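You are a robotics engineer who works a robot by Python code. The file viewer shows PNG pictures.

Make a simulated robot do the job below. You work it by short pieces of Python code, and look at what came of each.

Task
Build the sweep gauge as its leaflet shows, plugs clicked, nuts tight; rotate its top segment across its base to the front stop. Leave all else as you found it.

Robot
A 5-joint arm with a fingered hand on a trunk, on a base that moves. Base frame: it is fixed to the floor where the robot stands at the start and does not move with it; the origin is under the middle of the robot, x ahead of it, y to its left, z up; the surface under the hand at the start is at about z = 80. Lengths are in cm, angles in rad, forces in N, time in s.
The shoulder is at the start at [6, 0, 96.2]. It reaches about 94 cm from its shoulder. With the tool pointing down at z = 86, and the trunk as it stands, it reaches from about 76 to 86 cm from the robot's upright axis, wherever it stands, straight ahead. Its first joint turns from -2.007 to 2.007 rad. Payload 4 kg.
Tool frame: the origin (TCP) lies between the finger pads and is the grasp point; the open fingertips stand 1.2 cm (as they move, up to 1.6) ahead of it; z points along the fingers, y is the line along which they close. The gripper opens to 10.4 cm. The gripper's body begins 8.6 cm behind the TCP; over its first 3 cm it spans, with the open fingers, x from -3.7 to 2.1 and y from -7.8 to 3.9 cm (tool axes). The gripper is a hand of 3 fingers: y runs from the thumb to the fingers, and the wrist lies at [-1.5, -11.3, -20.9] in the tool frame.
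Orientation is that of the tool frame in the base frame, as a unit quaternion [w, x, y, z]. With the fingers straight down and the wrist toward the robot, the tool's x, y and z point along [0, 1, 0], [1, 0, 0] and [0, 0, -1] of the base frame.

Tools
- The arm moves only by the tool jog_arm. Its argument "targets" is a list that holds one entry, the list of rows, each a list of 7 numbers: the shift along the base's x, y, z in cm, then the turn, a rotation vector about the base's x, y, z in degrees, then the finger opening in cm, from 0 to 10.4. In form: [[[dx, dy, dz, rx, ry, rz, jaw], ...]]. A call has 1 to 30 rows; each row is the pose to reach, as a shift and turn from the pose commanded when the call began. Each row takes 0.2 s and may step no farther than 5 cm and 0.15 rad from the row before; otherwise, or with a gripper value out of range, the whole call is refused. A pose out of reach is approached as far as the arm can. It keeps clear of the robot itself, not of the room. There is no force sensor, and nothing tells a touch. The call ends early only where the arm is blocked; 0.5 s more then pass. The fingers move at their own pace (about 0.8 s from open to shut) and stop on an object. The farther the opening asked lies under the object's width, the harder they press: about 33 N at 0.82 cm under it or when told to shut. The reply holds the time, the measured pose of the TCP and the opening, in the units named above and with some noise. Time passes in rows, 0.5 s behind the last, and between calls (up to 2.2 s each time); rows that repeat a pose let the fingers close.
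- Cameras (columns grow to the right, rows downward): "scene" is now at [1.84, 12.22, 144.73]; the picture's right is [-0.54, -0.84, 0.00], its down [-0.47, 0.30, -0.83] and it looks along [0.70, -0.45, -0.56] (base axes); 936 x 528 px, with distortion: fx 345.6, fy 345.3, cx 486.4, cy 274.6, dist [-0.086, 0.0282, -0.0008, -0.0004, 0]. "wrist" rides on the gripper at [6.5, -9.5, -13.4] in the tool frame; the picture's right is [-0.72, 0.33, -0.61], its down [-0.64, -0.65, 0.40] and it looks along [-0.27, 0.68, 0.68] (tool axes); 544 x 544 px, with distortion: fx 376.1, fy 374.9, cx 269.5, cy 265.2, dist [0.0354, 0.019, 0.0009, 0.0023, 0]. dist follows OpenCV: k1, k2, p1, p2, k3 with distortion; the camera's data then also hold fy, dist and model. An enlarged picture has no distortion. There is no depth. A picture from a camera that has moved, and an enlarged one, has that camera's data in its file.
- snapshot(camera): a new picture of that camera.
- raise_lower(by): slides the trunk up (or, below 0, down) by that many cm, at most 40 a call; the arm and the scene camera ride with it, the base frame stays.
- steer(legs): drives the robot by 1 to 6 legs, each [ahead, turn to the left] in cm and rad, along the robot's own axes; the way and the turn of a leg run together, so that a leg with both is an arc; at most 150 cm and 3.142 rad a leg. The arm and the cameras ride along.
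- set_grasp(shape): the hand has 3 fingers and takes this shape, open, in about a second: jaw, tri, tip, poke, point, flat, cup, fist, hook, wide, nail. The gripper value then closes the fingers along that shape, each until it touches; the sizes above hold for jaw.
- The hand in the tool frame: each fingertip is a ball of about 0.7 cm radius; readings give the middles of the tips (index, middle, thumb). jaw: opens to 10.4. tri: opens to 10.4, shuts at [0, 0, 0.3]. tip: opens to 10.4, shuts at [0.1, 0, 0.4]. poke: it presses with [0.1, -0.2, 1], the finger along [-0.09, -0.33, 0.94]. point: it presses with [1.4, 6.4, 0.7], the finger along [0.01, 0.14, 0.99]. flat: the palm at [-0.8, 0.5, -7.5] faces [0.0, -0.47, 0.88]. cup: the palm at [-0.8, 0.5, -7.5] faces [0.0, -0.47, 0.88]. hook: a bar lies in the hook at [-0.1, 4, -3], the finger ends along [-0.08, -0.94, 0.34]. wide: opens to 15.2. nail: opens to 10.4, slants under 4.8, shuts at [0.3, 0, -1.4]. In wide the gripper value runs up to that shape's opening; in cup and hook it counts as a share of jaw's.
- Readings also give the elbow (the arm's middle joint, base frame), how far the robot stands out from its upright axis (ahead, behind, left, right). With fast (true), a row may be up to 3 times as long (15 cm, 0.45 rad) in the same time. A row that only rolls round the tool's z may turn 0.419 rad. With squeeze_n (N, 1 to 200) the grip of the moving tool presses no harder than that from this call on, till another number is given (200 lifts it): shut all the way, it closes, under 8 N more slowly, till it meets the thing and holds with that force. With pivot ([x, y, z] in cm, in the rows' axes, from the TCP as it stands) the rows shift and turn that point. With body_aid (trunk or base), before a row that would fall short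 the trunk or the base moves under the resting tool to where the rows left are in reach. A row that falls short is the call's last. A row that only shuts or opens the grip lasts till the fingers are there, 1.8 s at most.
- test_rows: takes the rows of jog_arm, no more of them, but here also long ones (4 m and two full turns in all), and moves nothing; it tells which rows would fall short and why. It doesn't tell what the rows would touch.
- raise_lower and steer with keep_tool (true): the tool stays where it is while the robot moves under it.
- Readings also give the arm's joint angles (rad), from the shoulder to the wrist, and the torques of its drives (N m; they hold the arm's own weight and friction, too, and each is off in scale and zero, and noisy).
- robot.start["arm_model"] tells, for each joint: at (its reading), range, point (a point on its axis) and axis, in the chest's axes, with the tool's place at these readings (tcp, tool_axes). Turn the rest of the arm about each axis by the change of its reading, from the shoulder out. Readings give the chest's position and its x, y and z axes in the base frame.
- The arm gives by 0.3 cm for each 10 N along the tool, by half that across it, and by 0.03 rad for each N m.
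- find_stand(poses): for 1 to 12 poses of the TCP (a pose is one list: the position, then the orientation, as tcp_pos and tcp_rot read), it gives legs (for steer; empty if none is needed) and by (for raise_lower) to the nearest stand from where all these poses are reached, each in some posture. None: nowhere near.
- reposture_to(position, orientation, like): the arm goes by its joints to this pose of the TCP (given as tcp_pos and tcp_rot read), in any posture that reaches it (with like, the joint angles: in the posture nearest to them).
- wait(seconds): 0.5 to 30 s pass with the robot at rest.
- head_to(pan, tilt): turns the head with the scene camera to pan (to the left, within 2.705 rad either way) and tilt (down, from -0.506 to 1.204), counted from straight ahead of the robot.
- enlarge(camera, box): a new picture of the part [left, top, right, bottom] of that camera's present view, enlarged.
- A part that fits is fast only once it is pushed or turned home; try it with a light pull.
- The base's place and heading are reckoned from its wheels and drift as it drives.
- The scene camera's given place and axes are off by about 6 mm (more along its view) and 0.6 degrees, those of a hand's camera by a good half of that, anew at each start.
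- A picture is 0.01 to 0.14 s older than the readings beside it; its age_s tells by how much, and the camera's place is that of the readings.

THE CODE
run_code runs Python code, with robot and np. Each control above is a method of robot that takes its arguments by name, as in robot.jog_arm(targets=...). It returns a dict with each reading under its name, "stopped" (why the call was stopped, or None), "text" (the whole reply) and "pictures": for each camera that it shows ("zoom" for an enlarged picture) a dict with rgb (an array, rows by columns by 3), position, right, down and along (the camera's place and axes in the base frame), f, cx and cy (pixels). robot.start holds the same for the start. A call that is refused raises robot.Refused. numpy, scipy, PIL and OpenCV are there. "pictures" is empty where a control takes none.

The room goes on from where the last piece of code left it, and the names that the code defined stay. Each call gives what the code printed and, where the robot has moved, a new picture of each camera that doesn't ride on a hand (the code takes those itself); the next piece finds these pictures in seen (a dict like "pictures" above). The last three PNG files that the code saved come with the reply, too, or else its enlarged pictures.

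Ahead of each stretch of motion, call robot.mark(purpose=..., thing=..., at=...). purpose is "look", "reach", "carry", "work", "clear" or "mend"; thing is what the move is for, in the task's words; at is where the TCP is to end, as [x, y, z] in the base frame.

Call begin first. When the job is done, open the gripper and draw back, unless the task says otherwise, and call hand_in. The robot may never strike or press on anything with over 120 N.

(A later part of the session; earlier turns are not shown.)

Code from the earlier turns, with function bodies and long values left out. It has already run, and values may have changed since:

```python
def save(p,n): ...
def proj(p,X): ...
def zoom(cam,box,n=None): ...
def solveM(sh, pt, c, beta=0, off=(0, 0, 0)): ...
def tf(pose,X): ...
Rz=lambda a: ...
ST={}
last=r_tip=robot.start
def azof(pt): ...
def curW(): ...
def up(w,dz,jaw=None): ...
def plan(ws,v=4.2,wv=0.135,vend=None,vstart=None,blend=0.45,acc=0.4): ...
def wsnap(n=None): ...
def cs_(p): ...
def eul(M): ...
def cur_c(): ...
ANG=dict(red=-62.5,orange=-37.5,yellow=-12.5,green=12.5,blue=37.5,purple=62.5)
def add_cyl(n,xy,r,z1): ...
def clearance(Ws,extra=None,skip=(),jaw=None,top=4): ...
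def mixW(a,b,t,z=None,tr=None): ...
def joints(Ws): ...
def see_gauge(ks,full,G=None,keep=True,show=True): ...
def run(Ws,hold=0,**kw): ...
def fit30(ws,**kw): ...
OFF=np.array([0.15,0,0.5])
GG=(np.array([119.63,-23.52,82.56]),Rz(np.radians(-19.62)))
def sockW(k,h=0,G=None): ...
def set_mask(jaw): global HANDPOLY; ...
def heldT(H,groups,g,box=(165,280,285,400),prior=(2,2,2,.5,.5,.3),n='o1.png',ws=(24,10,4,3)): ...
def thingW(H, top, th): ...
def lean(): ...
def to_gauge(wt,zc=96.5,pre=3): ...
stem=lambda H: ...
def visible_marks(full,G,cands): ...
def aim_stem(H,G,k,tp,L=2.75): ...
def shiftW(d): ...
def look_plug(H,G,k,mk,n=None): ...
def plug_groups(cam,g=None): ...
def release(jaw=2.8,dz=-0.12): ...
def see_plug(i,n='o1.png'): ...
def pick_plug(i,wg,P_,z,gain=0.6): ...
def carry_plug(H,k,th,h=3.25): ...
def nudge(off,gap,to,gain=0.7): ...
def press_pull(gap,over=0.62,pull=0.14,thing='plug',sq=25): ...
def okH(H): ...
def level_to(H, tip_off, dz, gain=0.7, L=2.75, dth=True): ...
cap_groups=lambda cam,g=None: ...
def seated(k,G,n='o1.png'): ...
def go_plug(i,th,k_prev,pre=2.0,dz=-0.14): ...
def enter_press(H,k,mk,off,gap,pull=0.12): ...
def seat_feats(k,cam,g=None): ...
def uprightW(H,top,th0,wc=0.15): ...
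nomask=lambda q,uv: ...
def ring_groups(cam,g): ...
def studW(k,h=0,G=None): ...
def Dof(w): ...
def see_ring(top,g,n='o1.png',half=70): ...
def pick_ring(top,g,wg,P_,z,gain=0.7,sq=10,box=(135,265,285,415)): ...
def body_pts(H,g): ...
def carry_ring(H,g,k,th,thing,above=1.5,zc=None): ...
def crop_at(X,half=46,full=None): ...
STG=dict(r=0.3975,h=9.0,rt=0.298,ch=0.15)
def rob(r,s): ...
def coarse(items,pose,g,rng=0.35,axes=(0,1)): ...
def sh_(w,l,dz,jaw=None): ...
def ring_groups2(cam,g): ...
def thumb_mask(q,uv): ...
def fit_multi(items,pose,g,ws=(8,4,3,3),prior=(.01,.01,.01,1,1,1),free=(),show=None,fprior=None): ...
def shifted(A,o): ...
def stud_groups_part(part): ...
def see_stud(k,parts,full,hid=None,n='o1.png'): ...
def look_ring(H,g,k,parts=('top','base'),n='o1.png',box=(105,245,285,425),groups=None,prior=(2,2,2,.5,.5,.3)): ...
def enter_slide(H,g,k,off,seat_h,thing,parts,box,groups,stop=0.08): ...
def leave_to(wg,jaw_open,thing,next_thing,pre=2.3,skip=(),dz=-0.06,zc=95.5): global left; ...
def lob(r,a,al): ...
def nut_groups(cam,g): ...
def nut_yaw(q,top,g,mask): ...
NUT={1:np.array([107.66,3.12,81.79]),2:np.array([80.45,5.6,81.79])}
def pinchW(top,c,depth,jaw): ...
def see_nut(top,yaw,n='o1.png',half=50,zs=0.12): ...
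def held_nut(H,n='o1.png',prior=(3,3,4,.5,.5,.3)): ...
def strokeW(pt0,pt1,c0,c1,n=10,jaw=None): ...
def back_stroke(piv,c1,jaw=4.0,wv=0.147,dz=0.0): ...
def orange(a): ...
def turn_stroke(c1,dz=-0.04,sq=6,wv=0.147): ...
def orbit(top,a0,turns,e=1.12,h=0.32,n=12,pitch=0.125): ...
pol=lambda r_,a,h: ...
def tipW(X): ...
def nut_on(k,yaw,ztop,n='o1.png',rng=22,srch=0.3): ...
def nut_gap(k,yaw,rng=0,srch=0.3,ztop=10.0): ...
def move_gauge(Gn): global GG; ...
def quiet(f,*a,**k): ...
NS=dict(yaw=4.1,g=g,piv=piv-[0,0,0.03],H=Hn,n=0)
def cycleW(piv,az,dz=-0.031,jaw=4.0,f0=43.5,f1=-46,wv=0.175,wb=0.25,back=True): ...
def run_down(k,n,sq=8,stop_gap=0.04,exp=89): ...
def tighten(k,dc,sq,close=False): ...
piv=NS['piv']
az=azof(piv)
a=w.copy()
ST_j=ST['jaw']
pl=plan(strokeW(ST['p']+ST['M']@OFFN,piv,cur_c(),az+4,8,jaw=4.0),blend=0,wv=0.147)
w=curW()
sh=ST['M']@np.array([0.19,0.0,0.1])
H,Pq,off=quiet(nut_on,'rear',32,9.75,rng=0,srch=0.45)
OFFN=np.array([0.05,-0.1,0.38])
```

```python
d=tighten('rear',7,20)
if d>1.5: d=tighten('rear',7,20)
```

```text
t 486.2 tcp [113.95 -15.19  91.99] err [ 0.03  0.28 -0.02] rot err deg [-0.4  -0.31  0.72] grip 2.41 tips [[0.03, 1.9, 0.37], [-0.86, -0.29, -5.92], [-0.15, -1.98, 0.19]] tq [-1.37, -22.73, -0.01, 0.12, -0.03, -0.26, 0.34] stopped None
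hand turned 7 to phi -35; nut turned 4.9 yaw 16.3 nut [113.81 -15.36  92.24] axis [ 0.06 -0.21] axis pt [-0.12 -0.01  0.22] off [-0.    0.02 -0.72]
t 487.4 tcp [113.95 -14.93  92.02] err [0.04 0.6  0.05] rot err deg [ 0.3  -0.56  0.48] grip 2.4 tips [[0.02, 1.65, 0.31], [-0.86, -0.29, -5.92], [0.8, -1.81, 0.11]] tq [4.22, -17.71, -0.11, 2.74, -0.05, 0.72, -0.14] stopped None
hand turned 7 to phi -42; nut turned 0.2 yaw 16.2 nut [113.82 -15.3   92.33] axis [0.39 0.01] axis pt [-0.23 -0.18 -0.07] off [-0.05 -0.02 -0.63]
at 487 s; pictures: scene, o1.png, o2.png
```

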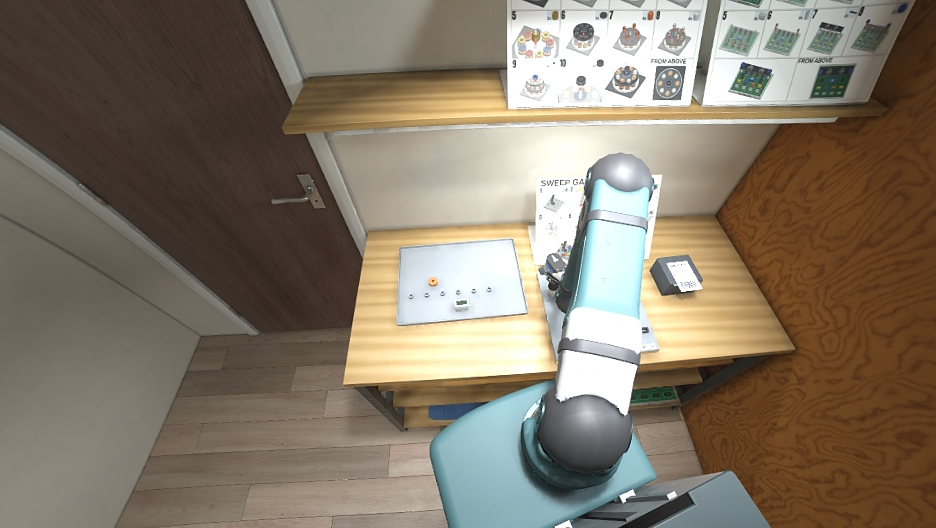

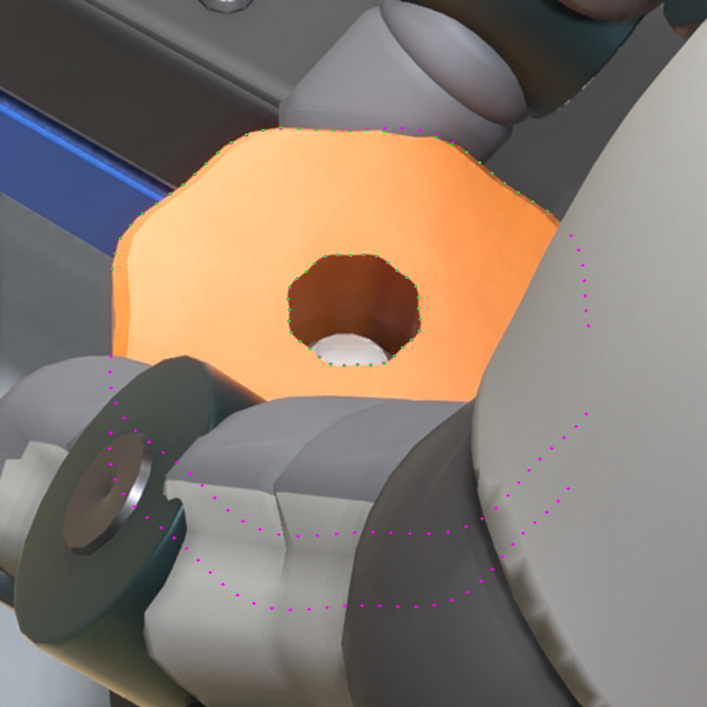

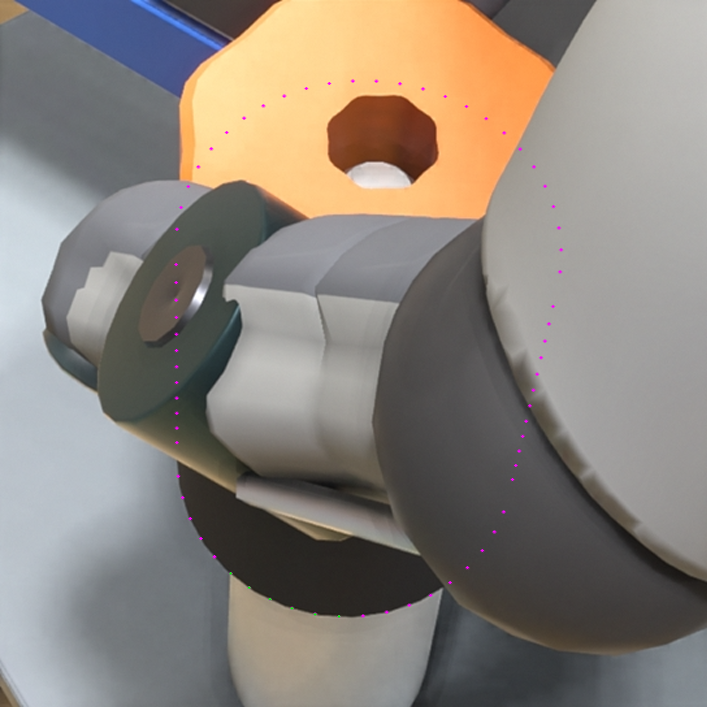

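```python
OFFN=np.array([0.10,-0.1,0.44])
piv=NS['piv'].copy(); az=azof(piv)
w=curW(); a=w.copy(); a[5]=4.0
ST_j=ST['jaw']; ST['jaw']=4.0; pl=plan(strokeW(ST['p']+ST['M']@OFFN,piv,cur_c(),84,8,jaw=4.0),blend=0,wv=0.147); ST['jaw']=ST_j
run([a]+list(pl)); set_mask(4.0)
H,Pq,off=nut_on('rear',16.3,9.75,rng=0,srch=0.45); axp=H[0]+ST['M'].T@[0,0,-0.55]; print('axis pt',axp); NS.update(yaw=eul(Pq[1])[2]%45,H=H,P=Pq)
```

```text
t 491.3 tcp [113.83 -15.17  92.06] err [ 0.14  0.03 -0.08] rot err deg [-0.21  0.12 -0.12] grip 4.11 tips [[-0.03, 2.69, 0.37], [-0.89, -0.36, -4.71], [0.05, -2.82, 0.3]] tq [0.01, -26.02, -0.22, -1.21, 0.01, -0.58, 0.06] stopped None
nut [113.69 -15.33  92.32] axis [-0.03 -0.01] yaw 17.1 in tool [-0.17 -0.12 -0.17] (0.19, [103]) | stud [113.73 -15.34  82.6 ] (0.12, [40]) off [-0.03 -0.   -0.68]
axis pt [ 0.04 -0.12  0.34]
at 491 s; pictures: scene, o1.png, o2.png
```

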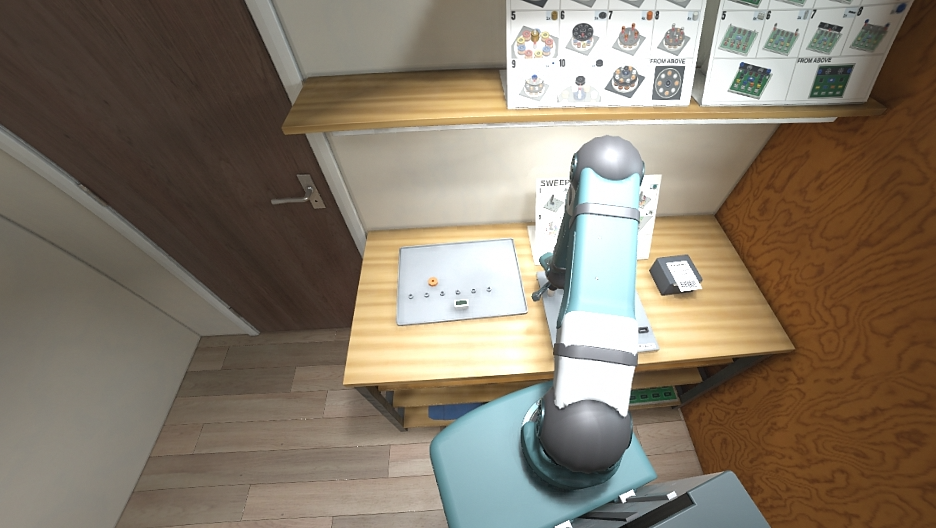

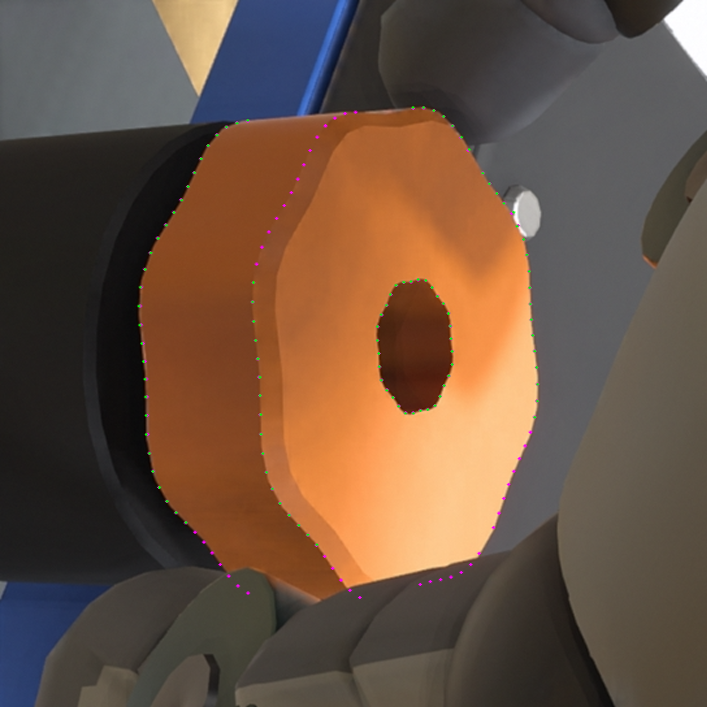

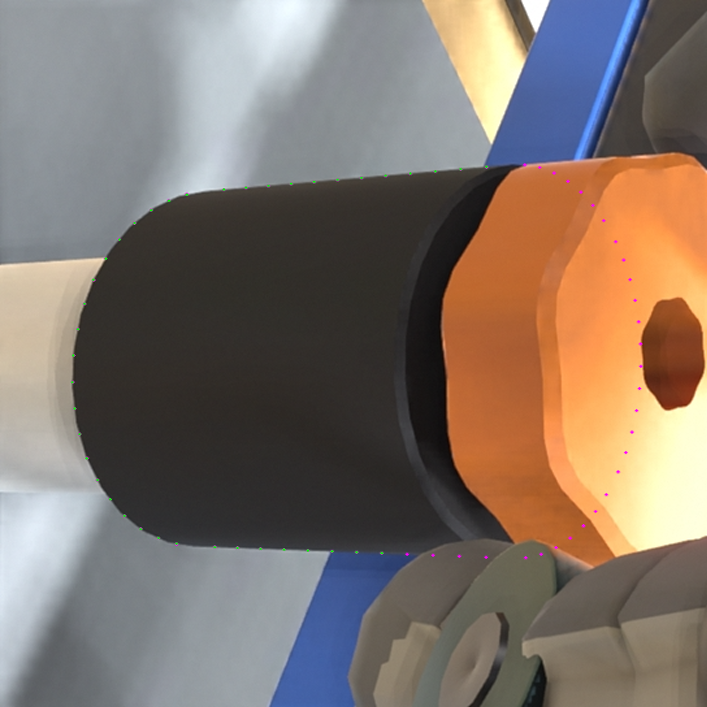

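```python
NS['piv']=ST['p']+ST['M']@OFFN
d=tighten('rear',20,20,close=True)
d=tighten('rear',12,20)
if d>1.5: d=tighten('rear',10,20)
```

```text
t 493.9 tcp [113.71 -14.95  91.99] err [-0.13  0.29 -0.15] rot err deg [ 0.19 -0.33  0.31] grip 2.26 tips [[0.03, 1.74, 0.32], [-0.78, -0.29, -5.96], [-0.59, -2.15, 0.14]] tq [2.04, -26.35, -0.06, -1.48, -0.03, -0.66, 0.17] stopped None
hand turned 20 to phi 7; nut turned 1.2 yaw 15.8 nut [113.79 -15.16  92.28] axis [-0.   -0.11] axis pt [-0.23 -0.24  0.33] off [-0.03 -0.   -0.67]
t 495.2 tcp [113.76 -14.96  92.01] err [-0.14  0.34 -0.12] rot err deg [ 0.06 -0.32  0.66] grip 2.21 tips [[0.2, 1.7, 0.43], [-0.78, -0.29, -5.96], [-0.66, -2.07, 0.16]] tq [0.04, -22.27, -0.19, -0.24, -0.03, 0.06, 0.46] stopped None
hand turned 12 to phi -5; nut turned 3.4 yaw 12.5 nut [113.84 -15.22  92.28] axis [-0.02 -0.02] axis pt [-0.25 -0.18  0.3 ] off [-0.03  0.01 -0.68]
t 496.6 tcp [113.79 -14.82  92.  ] err [-0.15  0.54 -0.11] rot err deg [ 0.08 -0.08  0.16] grip 1.95 tips [[0.22, 1.26, 0.39], [-0.78, -0.29, -5.96], [1.29, -1.1, -0.04]] tq [9.48, -22.24, -0.04, 1.43, -0.04, 0.45, -0.74] stopped None
hand turned 10 to phi -15; nut turned 18.3 yaw 39.1 nut [113.31 -15.27  92.56] axis [-2.05  0.52] axis pt [ 0.26 -0.63 -0.  ] off [-0.38  0.21 -0.41]
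at 497 s; pictures: scene, o1.png, o2.png
```

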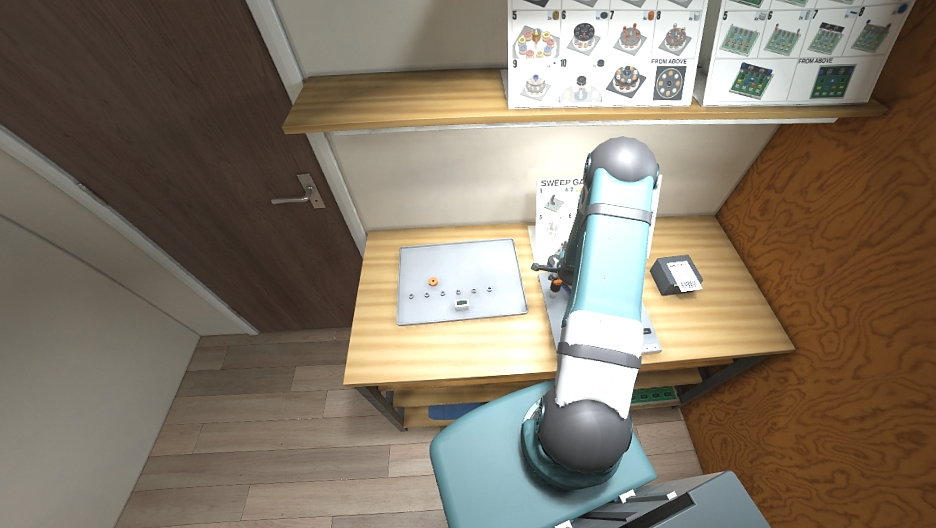

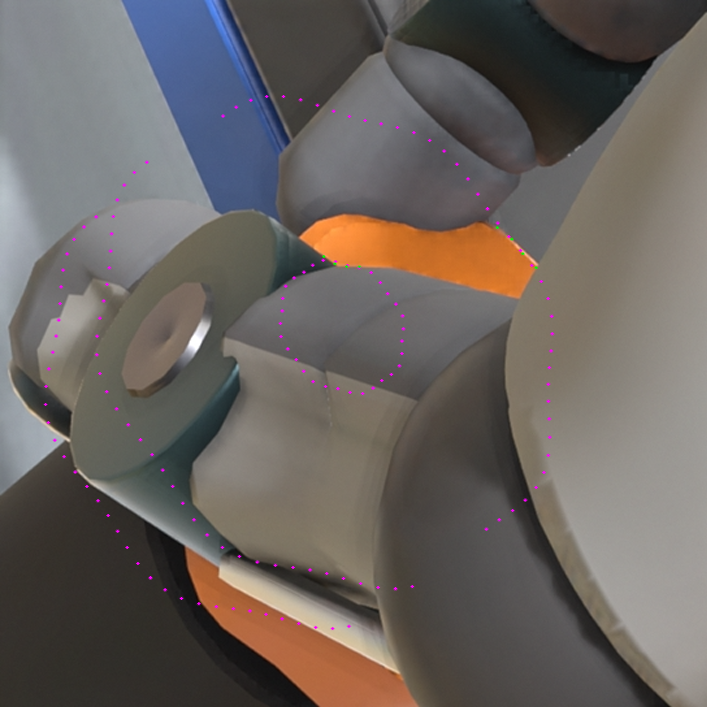

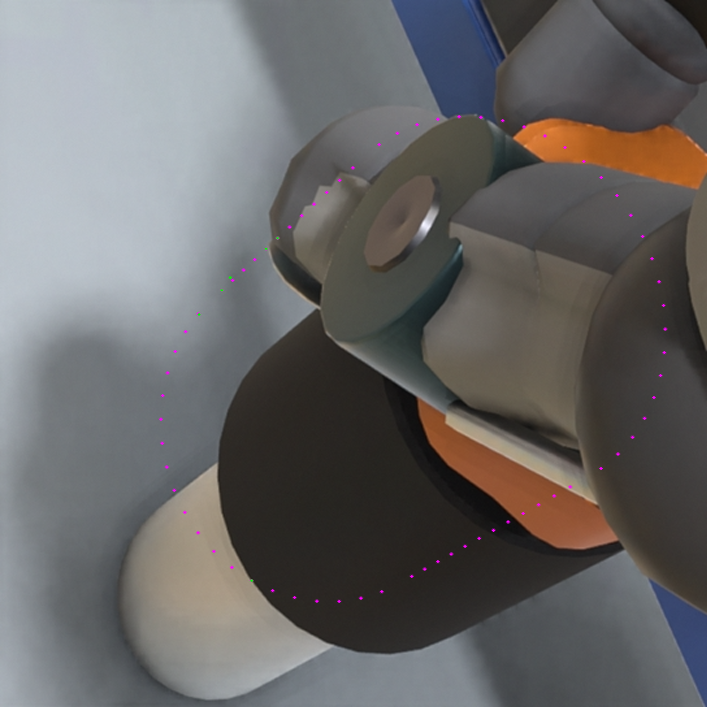

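```python
w=curW(); robot.mark(purpose='clear',thing='nut',at=[float(x) for x in w[:3]+[0,0,3]])
run([up(w,0,5.6)])
full=wsnap('w.png'); set_mask(4.19)
H,Pq,off=nut_on('rear',10,9.75,rng=22,srch=1.5); print('axis pt',H[0]+ST['M'].T@[0,0,-0.55])
sc=zoom('scene',(515,240,675,365),'s1.png')
```

```text
t 498.2 tcp [113.96 -15.33  91.99] err [ 0.02  0.03 -0.12] rot err deg [-0.11  0.14 -0.18] grip 5.77 tips [[0.01, 3.54, 0.43], [-0.87, -0.42, -4.75], [-0.1, -3.67, 0.28]] tq [-0.18, -25.28, 0.0, -1.6, -0.04, -0.68, -0.01] stopped None
nut [113.92 -16.04  92.34] axis [-0.12 -0.13] yaw 12.4 in tool [-0.4  -0.42 -0.38] (0.21, [89]) | stud [113.98 -16.04  82.56] (0.09, [21]) off [-0.06 -0.01 -0.62]
axis pt [-0.49 -0.42  0.16]
at 498 s; pictures: scene, o1.png, o2.png, s1.png
```

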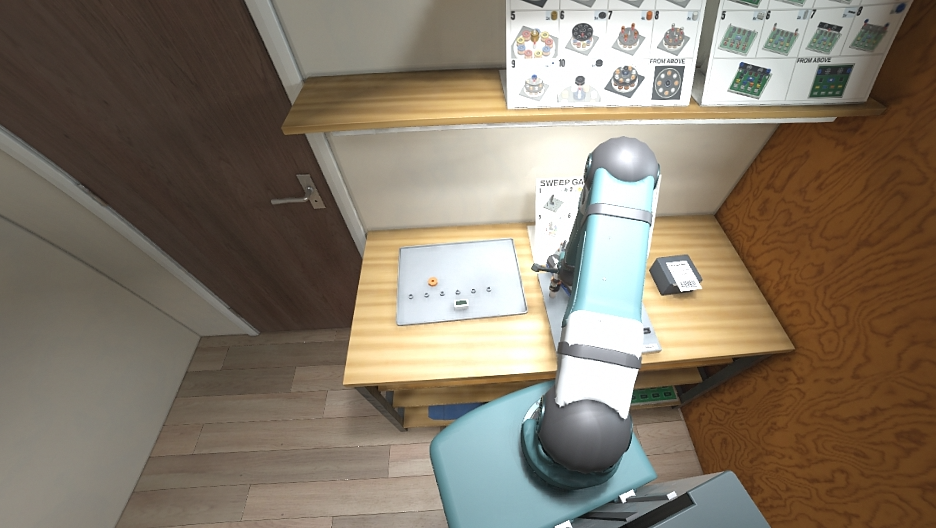

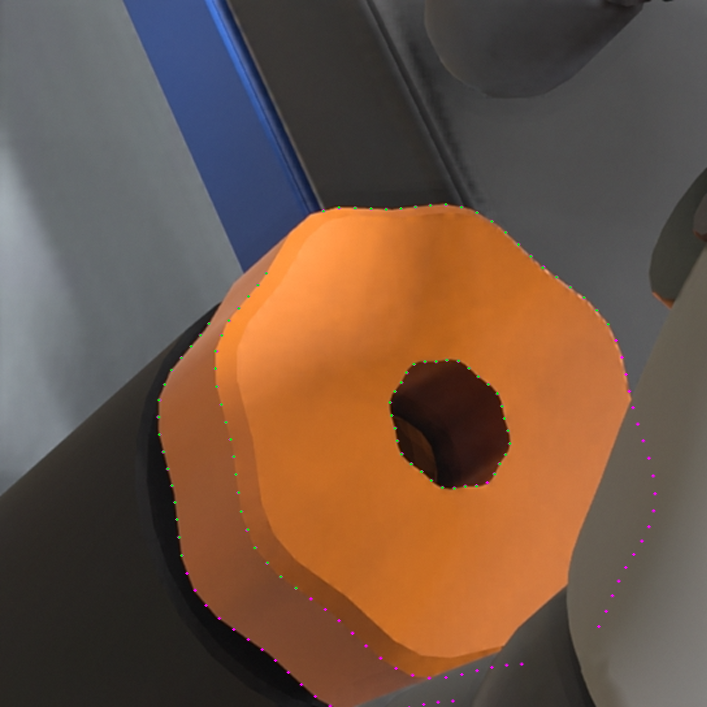

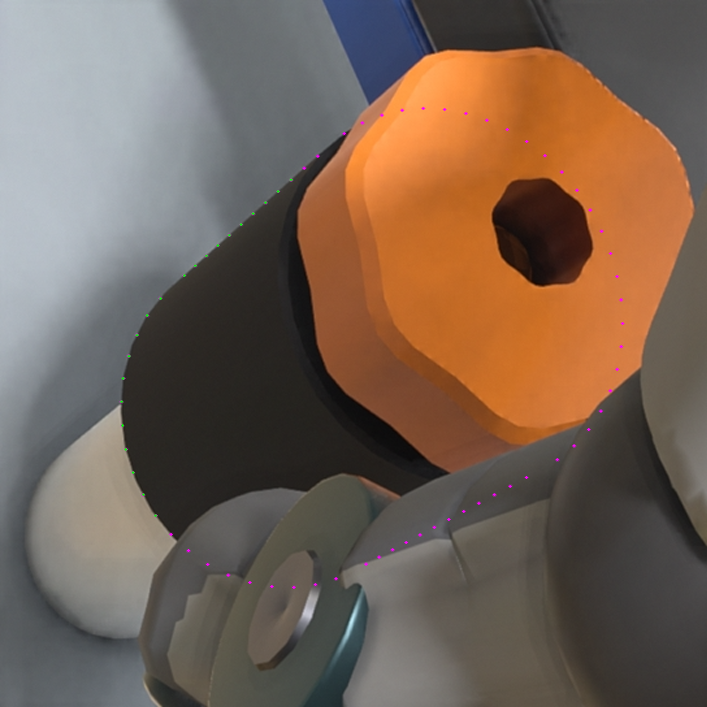

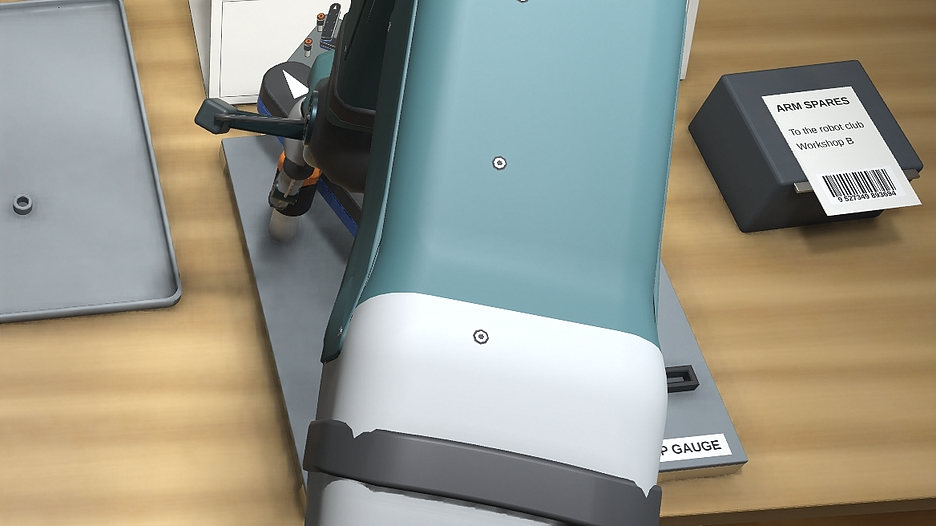

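```python
Q=Rz(np.radians(0.6)); s0=studW('rear'); s1=np.array([113.94,-16.04,82.56]); Gg=(s1+Q@(GG[0]-s0),Q@GG[1])
full=wsnap('w.png'); mk=visible_marks(full,Gg,['cap '+c for c in ANG]+['edge rear','edge right','edge front','label']); print(mk)
Gn=see_gauge(mk,full,Gg,keep=False,show=False); print(studW('rear',0,Gn),studW('front',0,Gn))
```

```text
['cap yellow', 'cap green', 'cap blue', 'edge right']
gauge [118.75 -24.4   82.93] [  0.02   0.02 -17.37] e 0.10 n [11, 9, 0, 7] sd [0.155, 0.101, 0.201, 0.106, 0.054, 0.104]
[113.47 -15.86  82.93] [112.09 -31.83  82.93]
at 498 s; pictures: w.png
```

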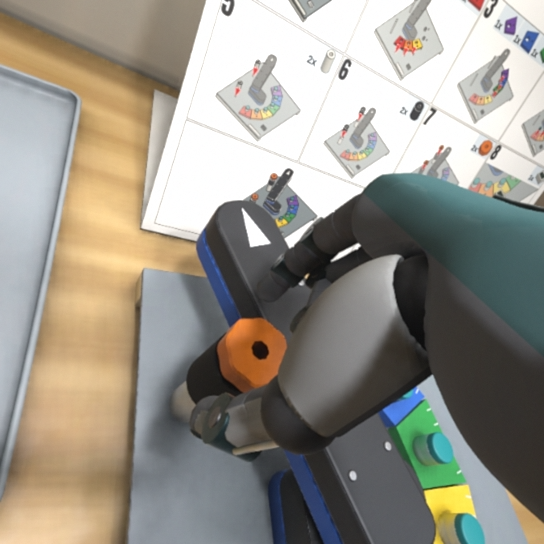

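```python
move_gauge(Gg); add_cyl('nutR',studW('rear'),1.65,92.4)
wg=pinchW(NUT[2],125.4,0.42,4.2); print(solveM(ST['sh'],NUT[2],125.4,0,OFF)[2]); wt=up(wg,2.0); w=curW()
b=up(w,4.5); pl,fast=fit30([b,mixW(b,wt,0.8,94,1),wt],vend=0.6); clearance(pl,skip=('nut2','roR','studR')); joints(pl); print(len(pl),fast)
robot.mark(purpose='reach',thing='nut',at=[float(x) for x in wg[:3]])
run(pl); set_mask(4.19); Pn,zn=see_nut(NUT[2],12.9)
sc=zoom('scene',(525,240,675,365),'s1.png')
```

```text
25.399522763811373
clear: [('nutR', (1.2, 0, 0)), ('top', (2.8, 0, 5)), ('spR', (6.1, 0, 0)), ('display', (6.5, 14, 1))]
q min [-0.16  0.89  1.41 -0.51 -0.67] max [ 0.57  1.37  2.06 -0.4   0.26] D 42.0..57.8
17 False
t 502.0 tcp [80.27  5.8  84.05] err [-0.04  0.14  0.16] rot err deg [ 0.17 -0.08  0.08] grip 4.37 tips [[-0.04, 2.78, 0.38], [-0.87, -0.42, -4.75], [0.05, -3.01, 0.26]] tq [-0.61, -30.64, -0.06, -2.3, -0.04, -0.72, 0.07] stopped None
nut [80.42  5.56 81.74] [ 0.01  0.04 12.88] vs [-0.03 -0.04 -0.05] tool err [-0.09  0.07 -0.01] rel [ 0.06 -0.11 -0.04] (0.21, [129], array([0.07, 0.09, 0.21, 0.  , 0.01, 0.01]))
at 502 s; pictures: scene, w.png, o1.png, s1.png
```

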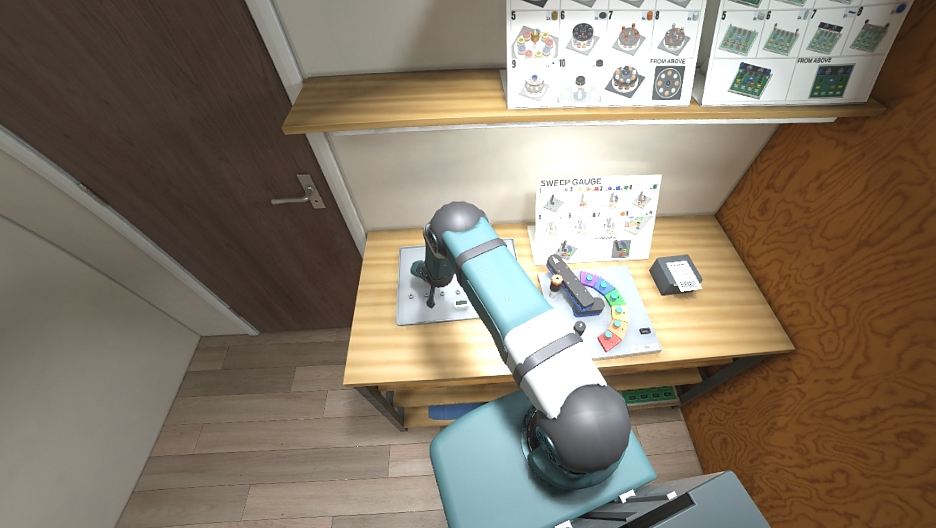

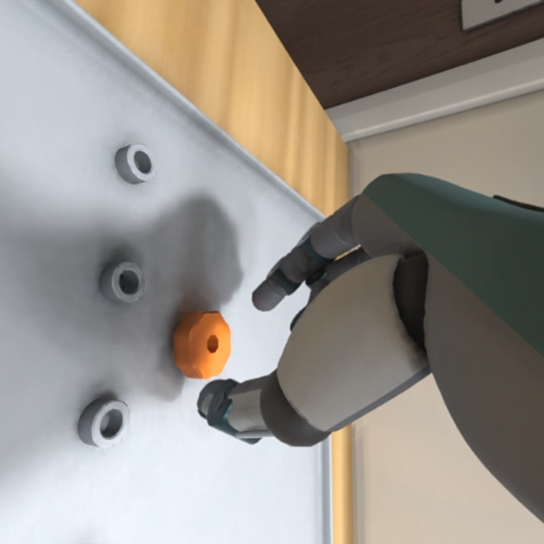

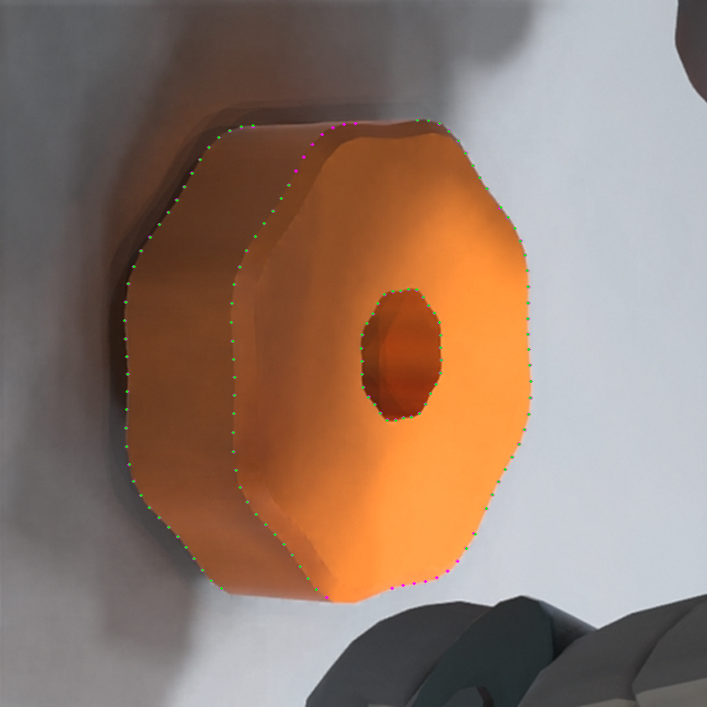

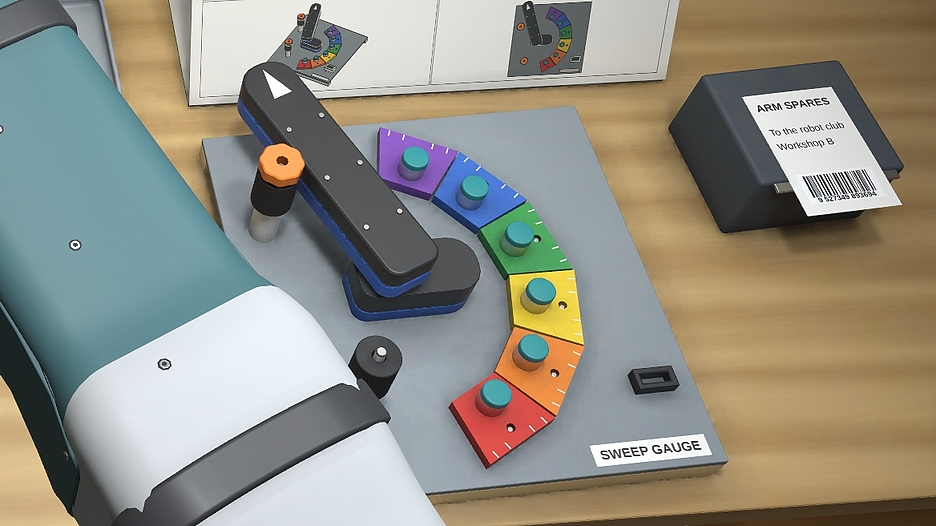

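```python
import inspect
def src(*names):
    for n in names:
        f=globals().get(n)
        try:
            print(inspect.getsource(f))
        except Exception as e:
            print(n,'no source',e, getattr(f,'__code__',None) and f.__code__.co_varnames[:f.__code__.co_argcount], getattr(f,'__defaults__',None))
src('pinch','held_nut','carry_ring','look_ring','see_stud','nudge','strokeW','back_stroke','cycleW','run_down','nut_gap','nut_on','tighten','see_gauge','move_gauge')
print(ST, NS, STG, NUT, wg, OFFN)
```

```text
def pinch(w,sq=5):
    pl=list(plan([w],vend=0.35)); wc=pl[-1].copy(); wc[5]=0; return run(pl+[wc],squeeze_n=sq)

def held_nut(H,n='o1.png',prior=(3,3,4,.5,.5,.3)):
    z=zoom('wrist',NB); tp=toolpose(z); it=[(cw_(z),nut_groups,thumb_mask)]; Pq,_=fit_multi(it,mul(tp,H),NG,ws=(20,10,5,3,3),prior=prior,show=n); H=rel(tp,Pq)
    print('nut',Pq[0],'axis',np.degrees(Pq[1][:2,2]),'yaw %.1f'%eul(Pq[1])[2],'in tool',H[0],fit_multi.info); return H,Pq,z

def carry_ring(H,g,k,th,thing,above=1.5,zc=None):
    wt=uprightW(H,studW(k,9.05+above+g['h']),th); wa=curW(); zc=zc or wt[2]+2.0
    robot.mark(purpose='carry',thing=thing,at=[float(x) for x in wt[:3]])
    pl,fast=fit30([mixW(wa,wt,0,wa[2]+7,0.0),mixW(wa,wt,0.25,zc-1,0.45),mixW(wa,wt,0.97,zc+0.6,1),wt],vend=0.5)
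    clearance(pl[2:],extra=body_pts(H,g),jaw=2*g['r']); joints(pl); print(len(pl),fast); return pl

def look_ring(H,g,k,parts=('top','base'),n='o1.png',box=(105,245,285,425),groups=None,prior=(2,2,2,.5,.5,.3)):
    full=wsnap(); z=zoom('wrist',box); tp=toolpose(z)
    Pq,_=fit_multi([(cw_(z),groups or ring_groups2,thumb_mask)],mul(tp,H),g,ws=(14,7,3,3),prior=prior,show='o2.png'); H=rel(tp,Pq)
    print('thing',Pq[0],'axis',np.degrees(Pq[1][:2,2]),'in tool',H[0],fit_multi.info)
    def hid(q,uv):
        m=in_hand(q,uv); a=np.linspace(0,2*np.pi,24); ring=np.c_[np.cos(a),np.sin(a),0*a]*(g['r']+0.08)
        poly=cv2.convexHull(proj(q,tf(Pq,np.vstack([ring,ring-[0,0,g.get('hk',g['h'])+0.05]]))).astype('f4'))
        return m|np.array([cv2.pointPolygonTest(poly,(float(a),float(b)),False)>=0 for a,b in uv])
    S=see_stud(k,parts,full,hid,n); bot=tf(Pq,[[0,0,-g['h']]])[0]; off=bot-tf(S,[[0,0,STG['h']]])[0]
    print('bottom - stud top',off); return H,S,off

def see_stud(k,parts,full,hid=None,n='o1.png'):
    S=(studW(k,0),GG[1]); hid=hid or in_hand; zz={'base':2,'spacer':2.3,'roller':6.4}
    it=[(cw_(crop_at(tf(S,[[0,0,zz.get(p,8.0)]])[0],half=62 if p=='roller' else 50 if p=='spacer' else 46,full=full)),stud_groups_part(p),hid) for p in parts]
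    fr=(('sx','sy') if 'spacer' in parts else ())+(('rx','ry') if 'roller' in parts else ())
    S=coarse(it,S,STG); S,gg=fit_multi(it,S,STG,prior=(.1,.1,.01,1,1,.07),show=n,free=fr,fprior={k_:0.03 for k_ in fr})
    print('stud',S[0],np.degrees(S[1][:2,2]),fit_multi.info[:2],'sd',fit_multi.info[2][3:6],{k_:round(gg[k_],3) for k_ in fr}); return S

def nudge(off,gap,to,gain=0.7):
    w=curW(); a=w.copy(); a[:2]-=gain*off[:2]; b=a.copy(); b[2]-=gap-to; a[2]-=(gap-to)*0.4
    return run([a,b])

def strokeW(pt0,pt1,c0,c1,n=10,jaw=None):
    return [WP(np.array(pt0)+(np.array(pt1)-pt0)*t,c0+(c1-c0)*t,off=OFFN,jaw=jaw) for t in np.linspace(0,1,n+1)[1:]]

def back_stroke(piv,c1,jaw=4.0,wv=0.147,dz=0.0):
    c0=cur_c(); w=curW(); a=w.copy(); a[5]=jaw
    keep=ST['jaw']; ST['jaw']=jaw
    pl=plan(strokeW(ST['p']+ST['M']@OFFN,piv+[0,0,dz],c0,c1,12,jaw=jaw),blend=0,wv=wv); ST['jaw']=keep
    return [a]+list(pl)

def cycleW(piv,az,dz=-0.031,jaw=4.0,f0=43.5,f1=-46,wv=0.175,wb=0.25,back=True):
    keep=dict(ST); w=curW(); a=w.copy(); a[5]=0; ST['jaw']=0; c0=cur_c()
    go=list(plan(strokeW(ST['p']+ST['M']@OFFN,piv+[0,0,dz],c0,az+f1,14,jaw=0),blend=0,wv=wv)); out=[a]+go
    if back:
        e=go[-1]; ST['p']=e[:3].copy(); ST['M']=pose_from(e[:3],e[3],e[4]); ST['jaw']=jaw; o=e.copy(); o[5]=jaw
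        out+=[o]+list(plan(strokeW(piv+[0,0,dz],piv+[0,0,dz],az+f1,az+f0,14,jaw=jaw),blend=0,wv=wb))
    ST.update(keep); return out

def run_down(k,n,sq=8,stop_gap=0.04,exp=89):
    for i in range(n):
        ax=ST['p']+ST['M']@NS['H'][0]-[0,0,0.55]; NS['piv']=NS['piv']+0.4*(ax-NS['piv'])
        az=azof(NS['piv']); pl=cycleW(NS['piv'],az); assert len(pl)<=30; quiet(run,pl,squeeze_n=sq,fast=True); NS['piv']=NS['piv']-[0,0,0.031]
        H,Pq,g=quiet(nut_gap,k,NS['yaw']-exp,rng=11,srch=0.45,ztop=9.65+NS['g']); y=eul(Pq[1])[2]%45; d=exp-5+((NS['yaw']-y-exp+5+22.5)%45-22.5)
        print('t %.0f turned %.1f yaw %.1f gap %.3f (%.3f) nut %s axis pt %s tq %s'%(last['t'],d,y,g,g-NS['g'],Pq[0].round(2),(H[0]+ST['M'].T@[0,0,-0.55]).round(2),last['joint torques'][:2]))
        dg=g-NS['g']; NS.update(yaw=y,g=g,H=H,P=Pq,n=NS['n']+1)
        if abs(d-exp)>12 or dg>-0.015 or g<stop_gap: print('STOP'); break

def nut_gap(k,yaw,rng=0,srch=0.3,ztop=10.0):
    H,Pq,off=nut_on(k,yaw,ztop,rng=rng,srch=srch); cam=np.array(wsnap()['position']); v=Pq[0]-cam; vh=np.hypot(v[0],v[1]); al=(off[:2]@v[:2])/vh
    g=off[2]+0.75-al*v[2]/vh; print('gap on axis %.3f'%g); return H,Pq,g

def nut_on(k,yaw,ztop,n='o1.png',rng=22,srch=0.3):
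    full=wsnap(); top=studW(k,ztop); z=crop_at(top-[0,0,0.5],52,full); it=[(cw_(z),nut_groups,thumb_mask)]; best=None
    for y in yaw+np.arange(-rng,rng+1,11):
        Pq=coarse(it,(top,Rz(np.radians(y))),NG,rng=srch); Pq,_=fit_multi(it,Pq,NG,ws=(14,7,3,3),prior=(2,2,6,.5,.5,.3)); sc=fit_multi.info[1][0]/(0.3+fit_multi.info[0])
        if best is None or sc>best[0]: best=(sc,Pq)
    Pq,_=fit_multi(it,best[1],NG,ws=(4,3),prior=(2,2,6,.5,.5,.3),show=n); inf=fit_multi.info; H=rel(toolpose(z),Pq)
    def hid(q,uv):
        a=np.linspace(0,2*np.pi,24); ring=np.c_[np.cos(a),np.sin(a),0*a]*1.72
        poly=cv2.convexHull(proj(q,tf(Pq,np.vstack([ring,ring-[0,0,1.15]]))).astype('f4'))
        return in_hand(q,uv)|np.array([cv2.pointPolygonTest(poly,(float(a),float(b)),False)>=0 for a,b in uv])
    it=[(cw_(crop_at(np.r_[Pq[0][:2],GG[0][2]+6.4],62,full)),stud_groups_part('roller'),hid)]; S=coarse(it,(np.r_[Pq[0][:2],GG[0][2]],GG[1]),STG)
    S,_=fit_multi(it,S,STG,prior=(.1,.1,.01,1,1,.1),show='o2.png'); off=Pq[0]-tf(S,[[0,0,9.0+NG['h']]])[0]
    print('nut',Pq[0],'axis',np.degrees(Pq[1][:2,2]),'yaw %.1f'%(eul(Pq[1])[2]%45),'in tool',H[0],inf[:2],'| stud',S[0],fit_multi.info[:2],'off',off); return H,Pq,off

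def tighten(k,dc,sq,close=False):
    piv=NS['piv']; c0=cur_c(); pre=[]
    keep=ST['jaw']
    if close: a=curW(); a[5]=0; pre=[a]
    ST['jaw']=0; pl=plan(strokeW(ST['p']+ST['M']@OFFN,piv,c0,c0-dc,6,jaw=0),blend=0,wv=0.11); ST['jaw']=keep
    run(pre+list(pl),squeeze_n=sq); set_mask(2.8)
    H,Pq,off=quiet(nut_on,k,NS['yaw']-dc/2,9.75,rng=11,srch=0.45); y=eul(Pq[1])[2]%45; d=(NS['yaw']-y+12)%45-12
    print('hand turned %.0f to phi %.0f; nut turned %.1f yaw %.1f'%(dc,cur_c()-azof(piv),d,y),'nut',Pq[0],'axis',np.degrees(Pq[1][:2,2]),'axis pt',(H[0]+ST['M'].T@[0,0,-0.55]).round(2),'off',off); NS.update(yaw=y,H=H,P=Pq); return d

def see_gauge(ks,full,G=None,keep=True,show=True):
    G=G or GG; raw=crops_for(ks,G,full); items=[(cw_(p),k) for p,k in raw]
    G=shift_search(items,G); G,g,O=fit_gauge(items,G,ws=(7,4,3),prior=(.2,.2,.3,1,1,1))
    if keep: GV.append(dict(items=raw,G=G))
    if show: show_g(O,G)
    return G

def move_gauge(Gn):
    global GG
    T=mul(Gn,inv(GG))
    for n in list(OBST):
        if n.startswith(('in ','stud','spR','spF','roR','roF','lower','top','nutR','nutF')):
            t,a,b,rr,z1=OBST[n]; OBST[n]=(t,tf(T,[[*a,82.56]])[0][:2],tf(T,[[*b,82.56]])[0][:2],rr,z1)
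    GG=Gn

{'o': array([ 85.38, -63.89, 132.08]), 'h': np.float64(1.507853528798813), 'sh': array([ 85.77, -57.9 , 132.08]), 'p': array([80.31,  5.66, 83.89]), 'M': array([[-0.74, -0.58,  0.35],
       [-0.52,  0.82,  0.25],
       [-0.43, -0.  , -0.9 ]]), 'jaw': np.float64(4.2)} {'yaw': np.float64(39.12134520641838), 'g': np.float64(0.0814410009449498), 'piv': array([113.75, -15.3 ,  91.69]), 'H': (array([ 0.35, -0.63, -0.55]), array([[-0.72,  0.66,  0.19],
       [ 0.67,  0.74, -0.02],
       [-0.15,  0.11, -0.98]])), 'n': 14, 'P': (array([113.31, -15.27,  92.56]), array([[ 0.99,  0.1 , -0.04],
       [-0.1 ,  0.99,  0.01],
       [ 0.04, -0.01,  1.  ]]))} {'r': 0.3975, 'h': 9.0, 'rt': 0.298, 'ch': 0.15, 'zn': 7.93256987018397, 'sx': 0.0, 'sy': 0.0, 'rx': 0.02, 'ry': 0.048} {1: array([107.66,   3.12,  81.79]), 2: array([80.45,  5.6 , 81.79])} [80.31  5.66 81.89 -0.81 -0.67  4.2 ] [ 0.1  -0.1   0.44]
at 502 s; pictures: none, as the robot has not moved
```

```python
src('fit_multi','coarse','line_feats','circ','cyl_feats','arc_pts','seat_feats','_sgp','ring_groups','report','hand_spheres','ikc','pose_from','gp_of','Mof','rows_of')
full=robot.snapshot(camera='scene')['pictures']['scene']; save(full,'s.png')
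uv=proj(cs_(full),tf(GG,[[3,0,3]]))[0]; print(uv)
zs=zoom('scene',(uv[0]-110,uv[1]-75,uv[0]+110,uv[1]+75),'o1.png'); print(zs['rgb'].shape)
```

```text
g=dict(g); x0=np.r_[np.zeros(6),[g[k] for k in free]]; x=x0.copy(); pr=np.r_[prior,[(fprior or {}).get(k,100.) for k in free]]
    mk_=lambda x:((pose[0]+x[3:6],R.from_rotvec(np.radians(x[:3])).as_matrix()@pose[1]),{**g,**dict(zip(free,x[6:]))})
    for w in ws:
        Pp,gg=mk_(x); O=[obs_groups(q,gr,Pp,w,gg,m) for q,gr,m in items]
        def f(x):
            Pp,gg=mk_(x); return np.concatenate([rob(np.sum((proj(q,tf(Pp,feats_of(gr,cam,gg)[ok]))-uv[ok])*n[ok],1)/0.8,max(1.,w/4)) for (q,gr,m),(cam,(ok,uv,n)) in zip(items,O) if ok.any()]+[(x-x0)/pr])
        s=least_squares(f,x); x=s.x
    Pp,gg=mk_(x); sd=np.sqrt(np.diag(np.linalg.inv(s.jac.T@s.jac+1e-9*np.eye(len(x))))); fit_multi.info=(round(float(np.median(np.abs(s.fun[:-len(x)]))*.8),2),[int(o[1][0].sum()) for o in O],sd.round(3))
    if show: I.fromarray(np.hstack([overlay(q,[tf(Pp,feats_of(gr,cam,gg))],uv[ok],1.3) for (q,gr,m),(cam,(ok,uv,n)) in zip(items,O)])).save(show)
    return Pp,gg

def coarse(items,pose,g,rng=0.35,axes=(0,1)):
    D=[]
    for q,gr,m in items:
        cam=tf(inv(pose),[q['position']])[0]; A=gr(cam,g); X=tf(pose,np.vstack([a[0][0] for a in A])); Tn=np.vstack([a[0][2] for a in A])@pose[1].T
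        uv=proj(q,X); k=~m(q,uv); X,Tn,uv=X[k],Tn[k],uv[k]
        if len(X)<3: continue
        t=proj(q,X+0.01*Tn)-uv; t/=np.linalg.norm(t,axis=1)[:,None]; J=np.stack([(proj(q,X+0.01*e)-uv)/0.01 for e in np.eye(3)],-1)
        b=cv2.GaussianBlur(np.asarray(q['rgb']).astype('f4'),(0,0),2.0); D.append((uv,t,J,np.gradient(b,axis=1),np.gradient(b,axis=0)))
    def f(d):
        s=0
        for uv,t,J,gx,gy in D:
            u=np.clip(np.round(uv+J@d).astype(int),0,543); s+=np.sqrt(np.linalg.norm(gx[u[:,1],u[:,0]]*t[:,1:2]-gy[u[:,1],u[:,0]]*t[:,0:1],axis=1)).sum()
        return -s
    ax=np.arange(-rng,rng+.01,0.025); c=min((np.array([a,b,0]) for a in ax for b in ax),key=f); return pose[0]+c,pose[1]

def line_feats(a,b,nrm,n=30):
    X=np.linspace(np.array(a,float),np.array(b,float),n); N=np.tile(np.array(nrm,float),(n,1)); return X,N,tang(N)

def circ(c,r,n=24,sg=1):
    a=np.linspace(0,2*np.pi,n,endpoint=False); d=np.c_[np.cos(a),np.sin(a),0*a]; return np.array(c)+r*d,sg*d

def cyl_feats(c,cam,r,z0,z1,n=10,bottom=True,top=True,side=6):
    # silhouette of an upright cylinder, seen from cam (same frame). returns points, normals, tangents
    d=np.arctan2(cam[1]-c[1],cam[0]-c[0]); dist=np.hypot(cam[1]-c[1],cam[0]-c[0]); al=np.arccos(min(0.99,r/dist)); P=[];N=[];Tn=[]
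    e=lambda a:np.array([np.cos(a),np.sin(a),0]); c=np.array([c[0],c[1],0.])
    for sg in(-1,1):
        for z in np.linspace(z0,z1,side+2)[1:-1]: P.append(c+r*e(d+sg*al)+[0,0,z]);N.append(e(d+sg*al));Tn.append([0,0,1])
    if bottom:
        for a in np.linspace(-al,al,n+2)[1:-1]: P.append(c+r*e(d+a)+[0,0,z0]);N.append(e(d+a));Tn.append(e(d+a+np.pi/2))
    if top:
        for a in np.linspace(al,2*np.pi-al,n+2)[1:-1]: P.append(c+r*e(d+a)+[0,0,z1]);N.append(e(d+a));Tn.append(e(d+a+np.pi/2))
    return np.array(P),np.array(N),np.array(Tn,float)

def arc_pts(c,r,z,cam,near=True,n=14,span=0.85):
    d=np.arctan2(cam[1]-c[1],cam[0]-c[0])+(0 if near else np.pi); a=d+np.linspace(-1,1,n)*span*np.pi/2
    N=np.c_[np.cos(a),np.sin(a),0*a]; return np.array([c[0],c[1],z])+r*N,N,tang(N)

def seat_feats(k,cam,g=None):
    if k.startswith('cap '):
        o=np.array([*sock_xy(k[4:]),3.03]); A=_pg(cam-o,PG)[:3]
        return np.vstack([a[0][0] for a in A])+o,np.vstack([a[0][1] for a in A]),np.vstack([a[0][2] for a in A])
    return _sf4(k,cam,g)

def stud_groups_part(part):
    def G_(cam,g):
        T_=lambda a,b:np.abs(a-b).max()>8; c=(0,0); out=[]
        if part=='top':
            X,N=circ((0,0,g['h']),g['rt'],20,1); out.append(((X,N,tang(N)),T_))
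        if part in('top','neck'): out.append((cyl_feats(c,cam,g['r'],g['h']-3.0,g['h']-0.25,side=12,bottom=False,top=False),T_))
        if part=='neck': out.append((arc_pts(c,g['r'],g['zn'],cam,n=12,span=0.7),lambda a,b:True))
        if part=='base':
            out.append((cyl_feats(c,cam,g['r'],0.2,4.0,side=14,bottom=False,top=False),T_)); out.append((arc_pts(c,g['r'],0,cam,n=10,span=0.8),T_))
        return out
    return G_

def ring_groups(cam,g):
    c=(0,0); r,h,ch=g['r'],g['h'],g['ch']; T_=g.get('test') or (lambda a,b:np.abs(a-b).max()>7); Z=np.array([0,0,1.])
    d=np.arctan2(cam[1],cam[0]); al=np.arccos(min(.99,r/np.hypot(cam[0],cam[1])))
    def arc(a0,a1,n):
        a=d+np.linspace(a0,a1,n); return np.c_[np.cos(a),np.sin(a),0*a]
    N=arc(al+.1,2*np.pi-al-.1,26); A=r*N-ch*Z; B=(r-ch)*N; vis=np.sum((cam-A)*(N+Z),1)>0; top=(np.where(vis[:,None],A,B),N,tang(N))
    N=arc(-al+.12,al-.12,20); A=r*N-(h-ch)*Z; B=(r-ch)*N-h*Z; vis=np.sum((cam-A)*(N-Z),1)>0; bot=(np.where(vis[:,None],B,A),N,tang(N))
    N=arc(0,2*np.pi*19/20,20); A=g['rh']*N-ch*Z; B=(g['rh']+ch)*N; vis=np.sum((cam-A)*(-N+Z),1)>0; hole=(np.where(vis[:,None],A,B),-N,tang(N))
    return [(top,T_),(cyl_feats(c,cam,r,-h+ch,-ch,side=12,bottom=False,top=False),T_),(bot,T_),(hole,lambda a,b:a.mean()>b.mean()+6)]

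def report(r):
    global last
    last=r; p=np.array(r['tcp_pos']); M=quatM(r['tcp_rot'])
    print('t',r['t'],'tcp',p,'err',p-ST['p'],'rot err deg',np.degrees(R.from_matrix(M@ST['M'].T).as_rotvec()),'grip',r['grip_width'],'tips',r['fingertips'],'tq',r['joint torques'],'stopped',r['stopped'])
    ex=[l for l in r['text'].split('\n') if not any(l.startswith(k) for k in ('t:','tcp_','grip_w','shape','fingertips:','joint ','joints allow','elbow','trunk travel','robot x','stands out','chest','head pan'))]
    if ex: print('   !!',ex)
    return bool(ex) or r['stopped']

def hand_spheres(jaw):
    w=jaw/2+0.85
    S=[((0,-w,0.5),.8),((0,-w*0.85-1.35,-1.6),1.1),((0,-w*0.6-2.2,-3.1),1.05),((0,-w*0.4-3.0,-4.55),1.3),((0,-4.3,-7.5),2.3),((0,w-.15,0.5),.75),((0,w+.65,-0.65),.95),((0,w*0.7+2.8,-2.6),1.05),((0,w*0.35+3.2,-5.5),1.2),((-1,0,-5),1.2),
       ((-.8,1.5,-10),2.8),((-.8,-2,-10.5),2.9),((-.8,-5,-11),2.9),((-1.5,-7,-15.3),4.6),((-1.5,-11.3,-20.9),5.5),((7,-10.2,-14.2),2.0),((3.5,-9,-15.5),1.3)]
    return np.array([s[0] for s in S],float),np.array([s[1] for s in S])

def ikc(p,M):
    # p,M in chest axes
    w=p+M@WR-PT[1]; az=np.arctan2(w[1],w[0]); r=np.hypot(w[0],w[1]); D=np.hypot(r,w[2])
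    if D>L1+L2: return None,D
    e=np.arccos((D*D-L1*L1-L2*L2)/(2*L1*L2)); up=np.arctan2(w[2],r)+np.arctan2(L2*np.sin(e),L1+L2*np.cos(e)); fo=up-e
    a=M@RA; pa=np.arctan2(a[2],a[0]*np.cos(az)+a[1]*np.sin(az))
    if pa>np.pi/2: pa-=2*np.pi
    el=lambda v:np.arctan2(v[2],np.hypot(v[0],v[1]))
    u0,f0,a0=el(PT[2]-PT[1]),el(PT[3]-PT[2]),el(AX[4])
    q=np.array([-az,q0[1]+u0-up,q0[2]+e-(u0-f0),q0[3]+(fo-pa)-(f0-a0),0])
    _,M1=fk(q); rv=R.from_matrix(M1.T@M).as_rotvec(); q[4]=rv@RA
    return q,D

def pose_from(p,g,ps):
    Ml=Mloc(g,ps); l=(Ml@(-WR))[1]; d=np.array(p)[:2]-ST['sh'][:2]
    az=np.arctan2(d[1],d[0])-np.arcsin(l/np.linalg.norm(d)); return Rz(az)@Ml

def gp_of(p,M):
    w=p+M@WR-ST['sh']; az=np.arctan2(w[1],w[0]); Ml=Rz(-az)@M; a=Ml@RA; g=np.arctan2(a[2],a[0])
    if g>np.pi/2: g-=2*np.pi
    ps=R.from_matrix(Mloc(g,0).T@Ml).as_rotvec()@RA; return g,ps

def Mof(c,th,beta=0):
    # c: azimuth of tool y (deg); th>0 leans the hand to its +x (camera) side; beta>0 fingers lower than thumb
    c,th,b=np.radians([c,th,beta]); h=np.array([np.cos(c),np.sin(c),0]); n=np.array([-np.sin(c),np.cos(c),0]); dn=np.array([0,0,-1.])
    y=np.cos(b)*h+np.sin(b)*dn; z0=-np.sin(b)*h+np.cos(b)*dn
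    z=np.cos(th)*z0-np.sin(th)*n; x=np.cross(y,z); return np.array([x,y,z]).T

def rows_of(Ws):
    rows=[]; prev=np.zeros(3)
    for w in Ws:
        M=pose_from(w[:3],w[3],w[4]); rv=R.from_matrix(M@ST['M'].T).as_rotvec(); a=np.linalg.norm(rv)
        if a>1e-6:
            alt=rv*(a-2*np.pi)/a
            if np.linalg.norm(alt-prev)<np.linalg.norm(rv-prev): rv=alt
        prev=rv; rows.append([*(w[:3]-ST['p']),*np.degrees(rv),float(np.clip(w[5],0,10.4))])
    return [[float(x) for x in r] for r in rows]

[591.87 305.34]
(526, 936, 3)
at 502 s; pictures: s.png, o1.png
```

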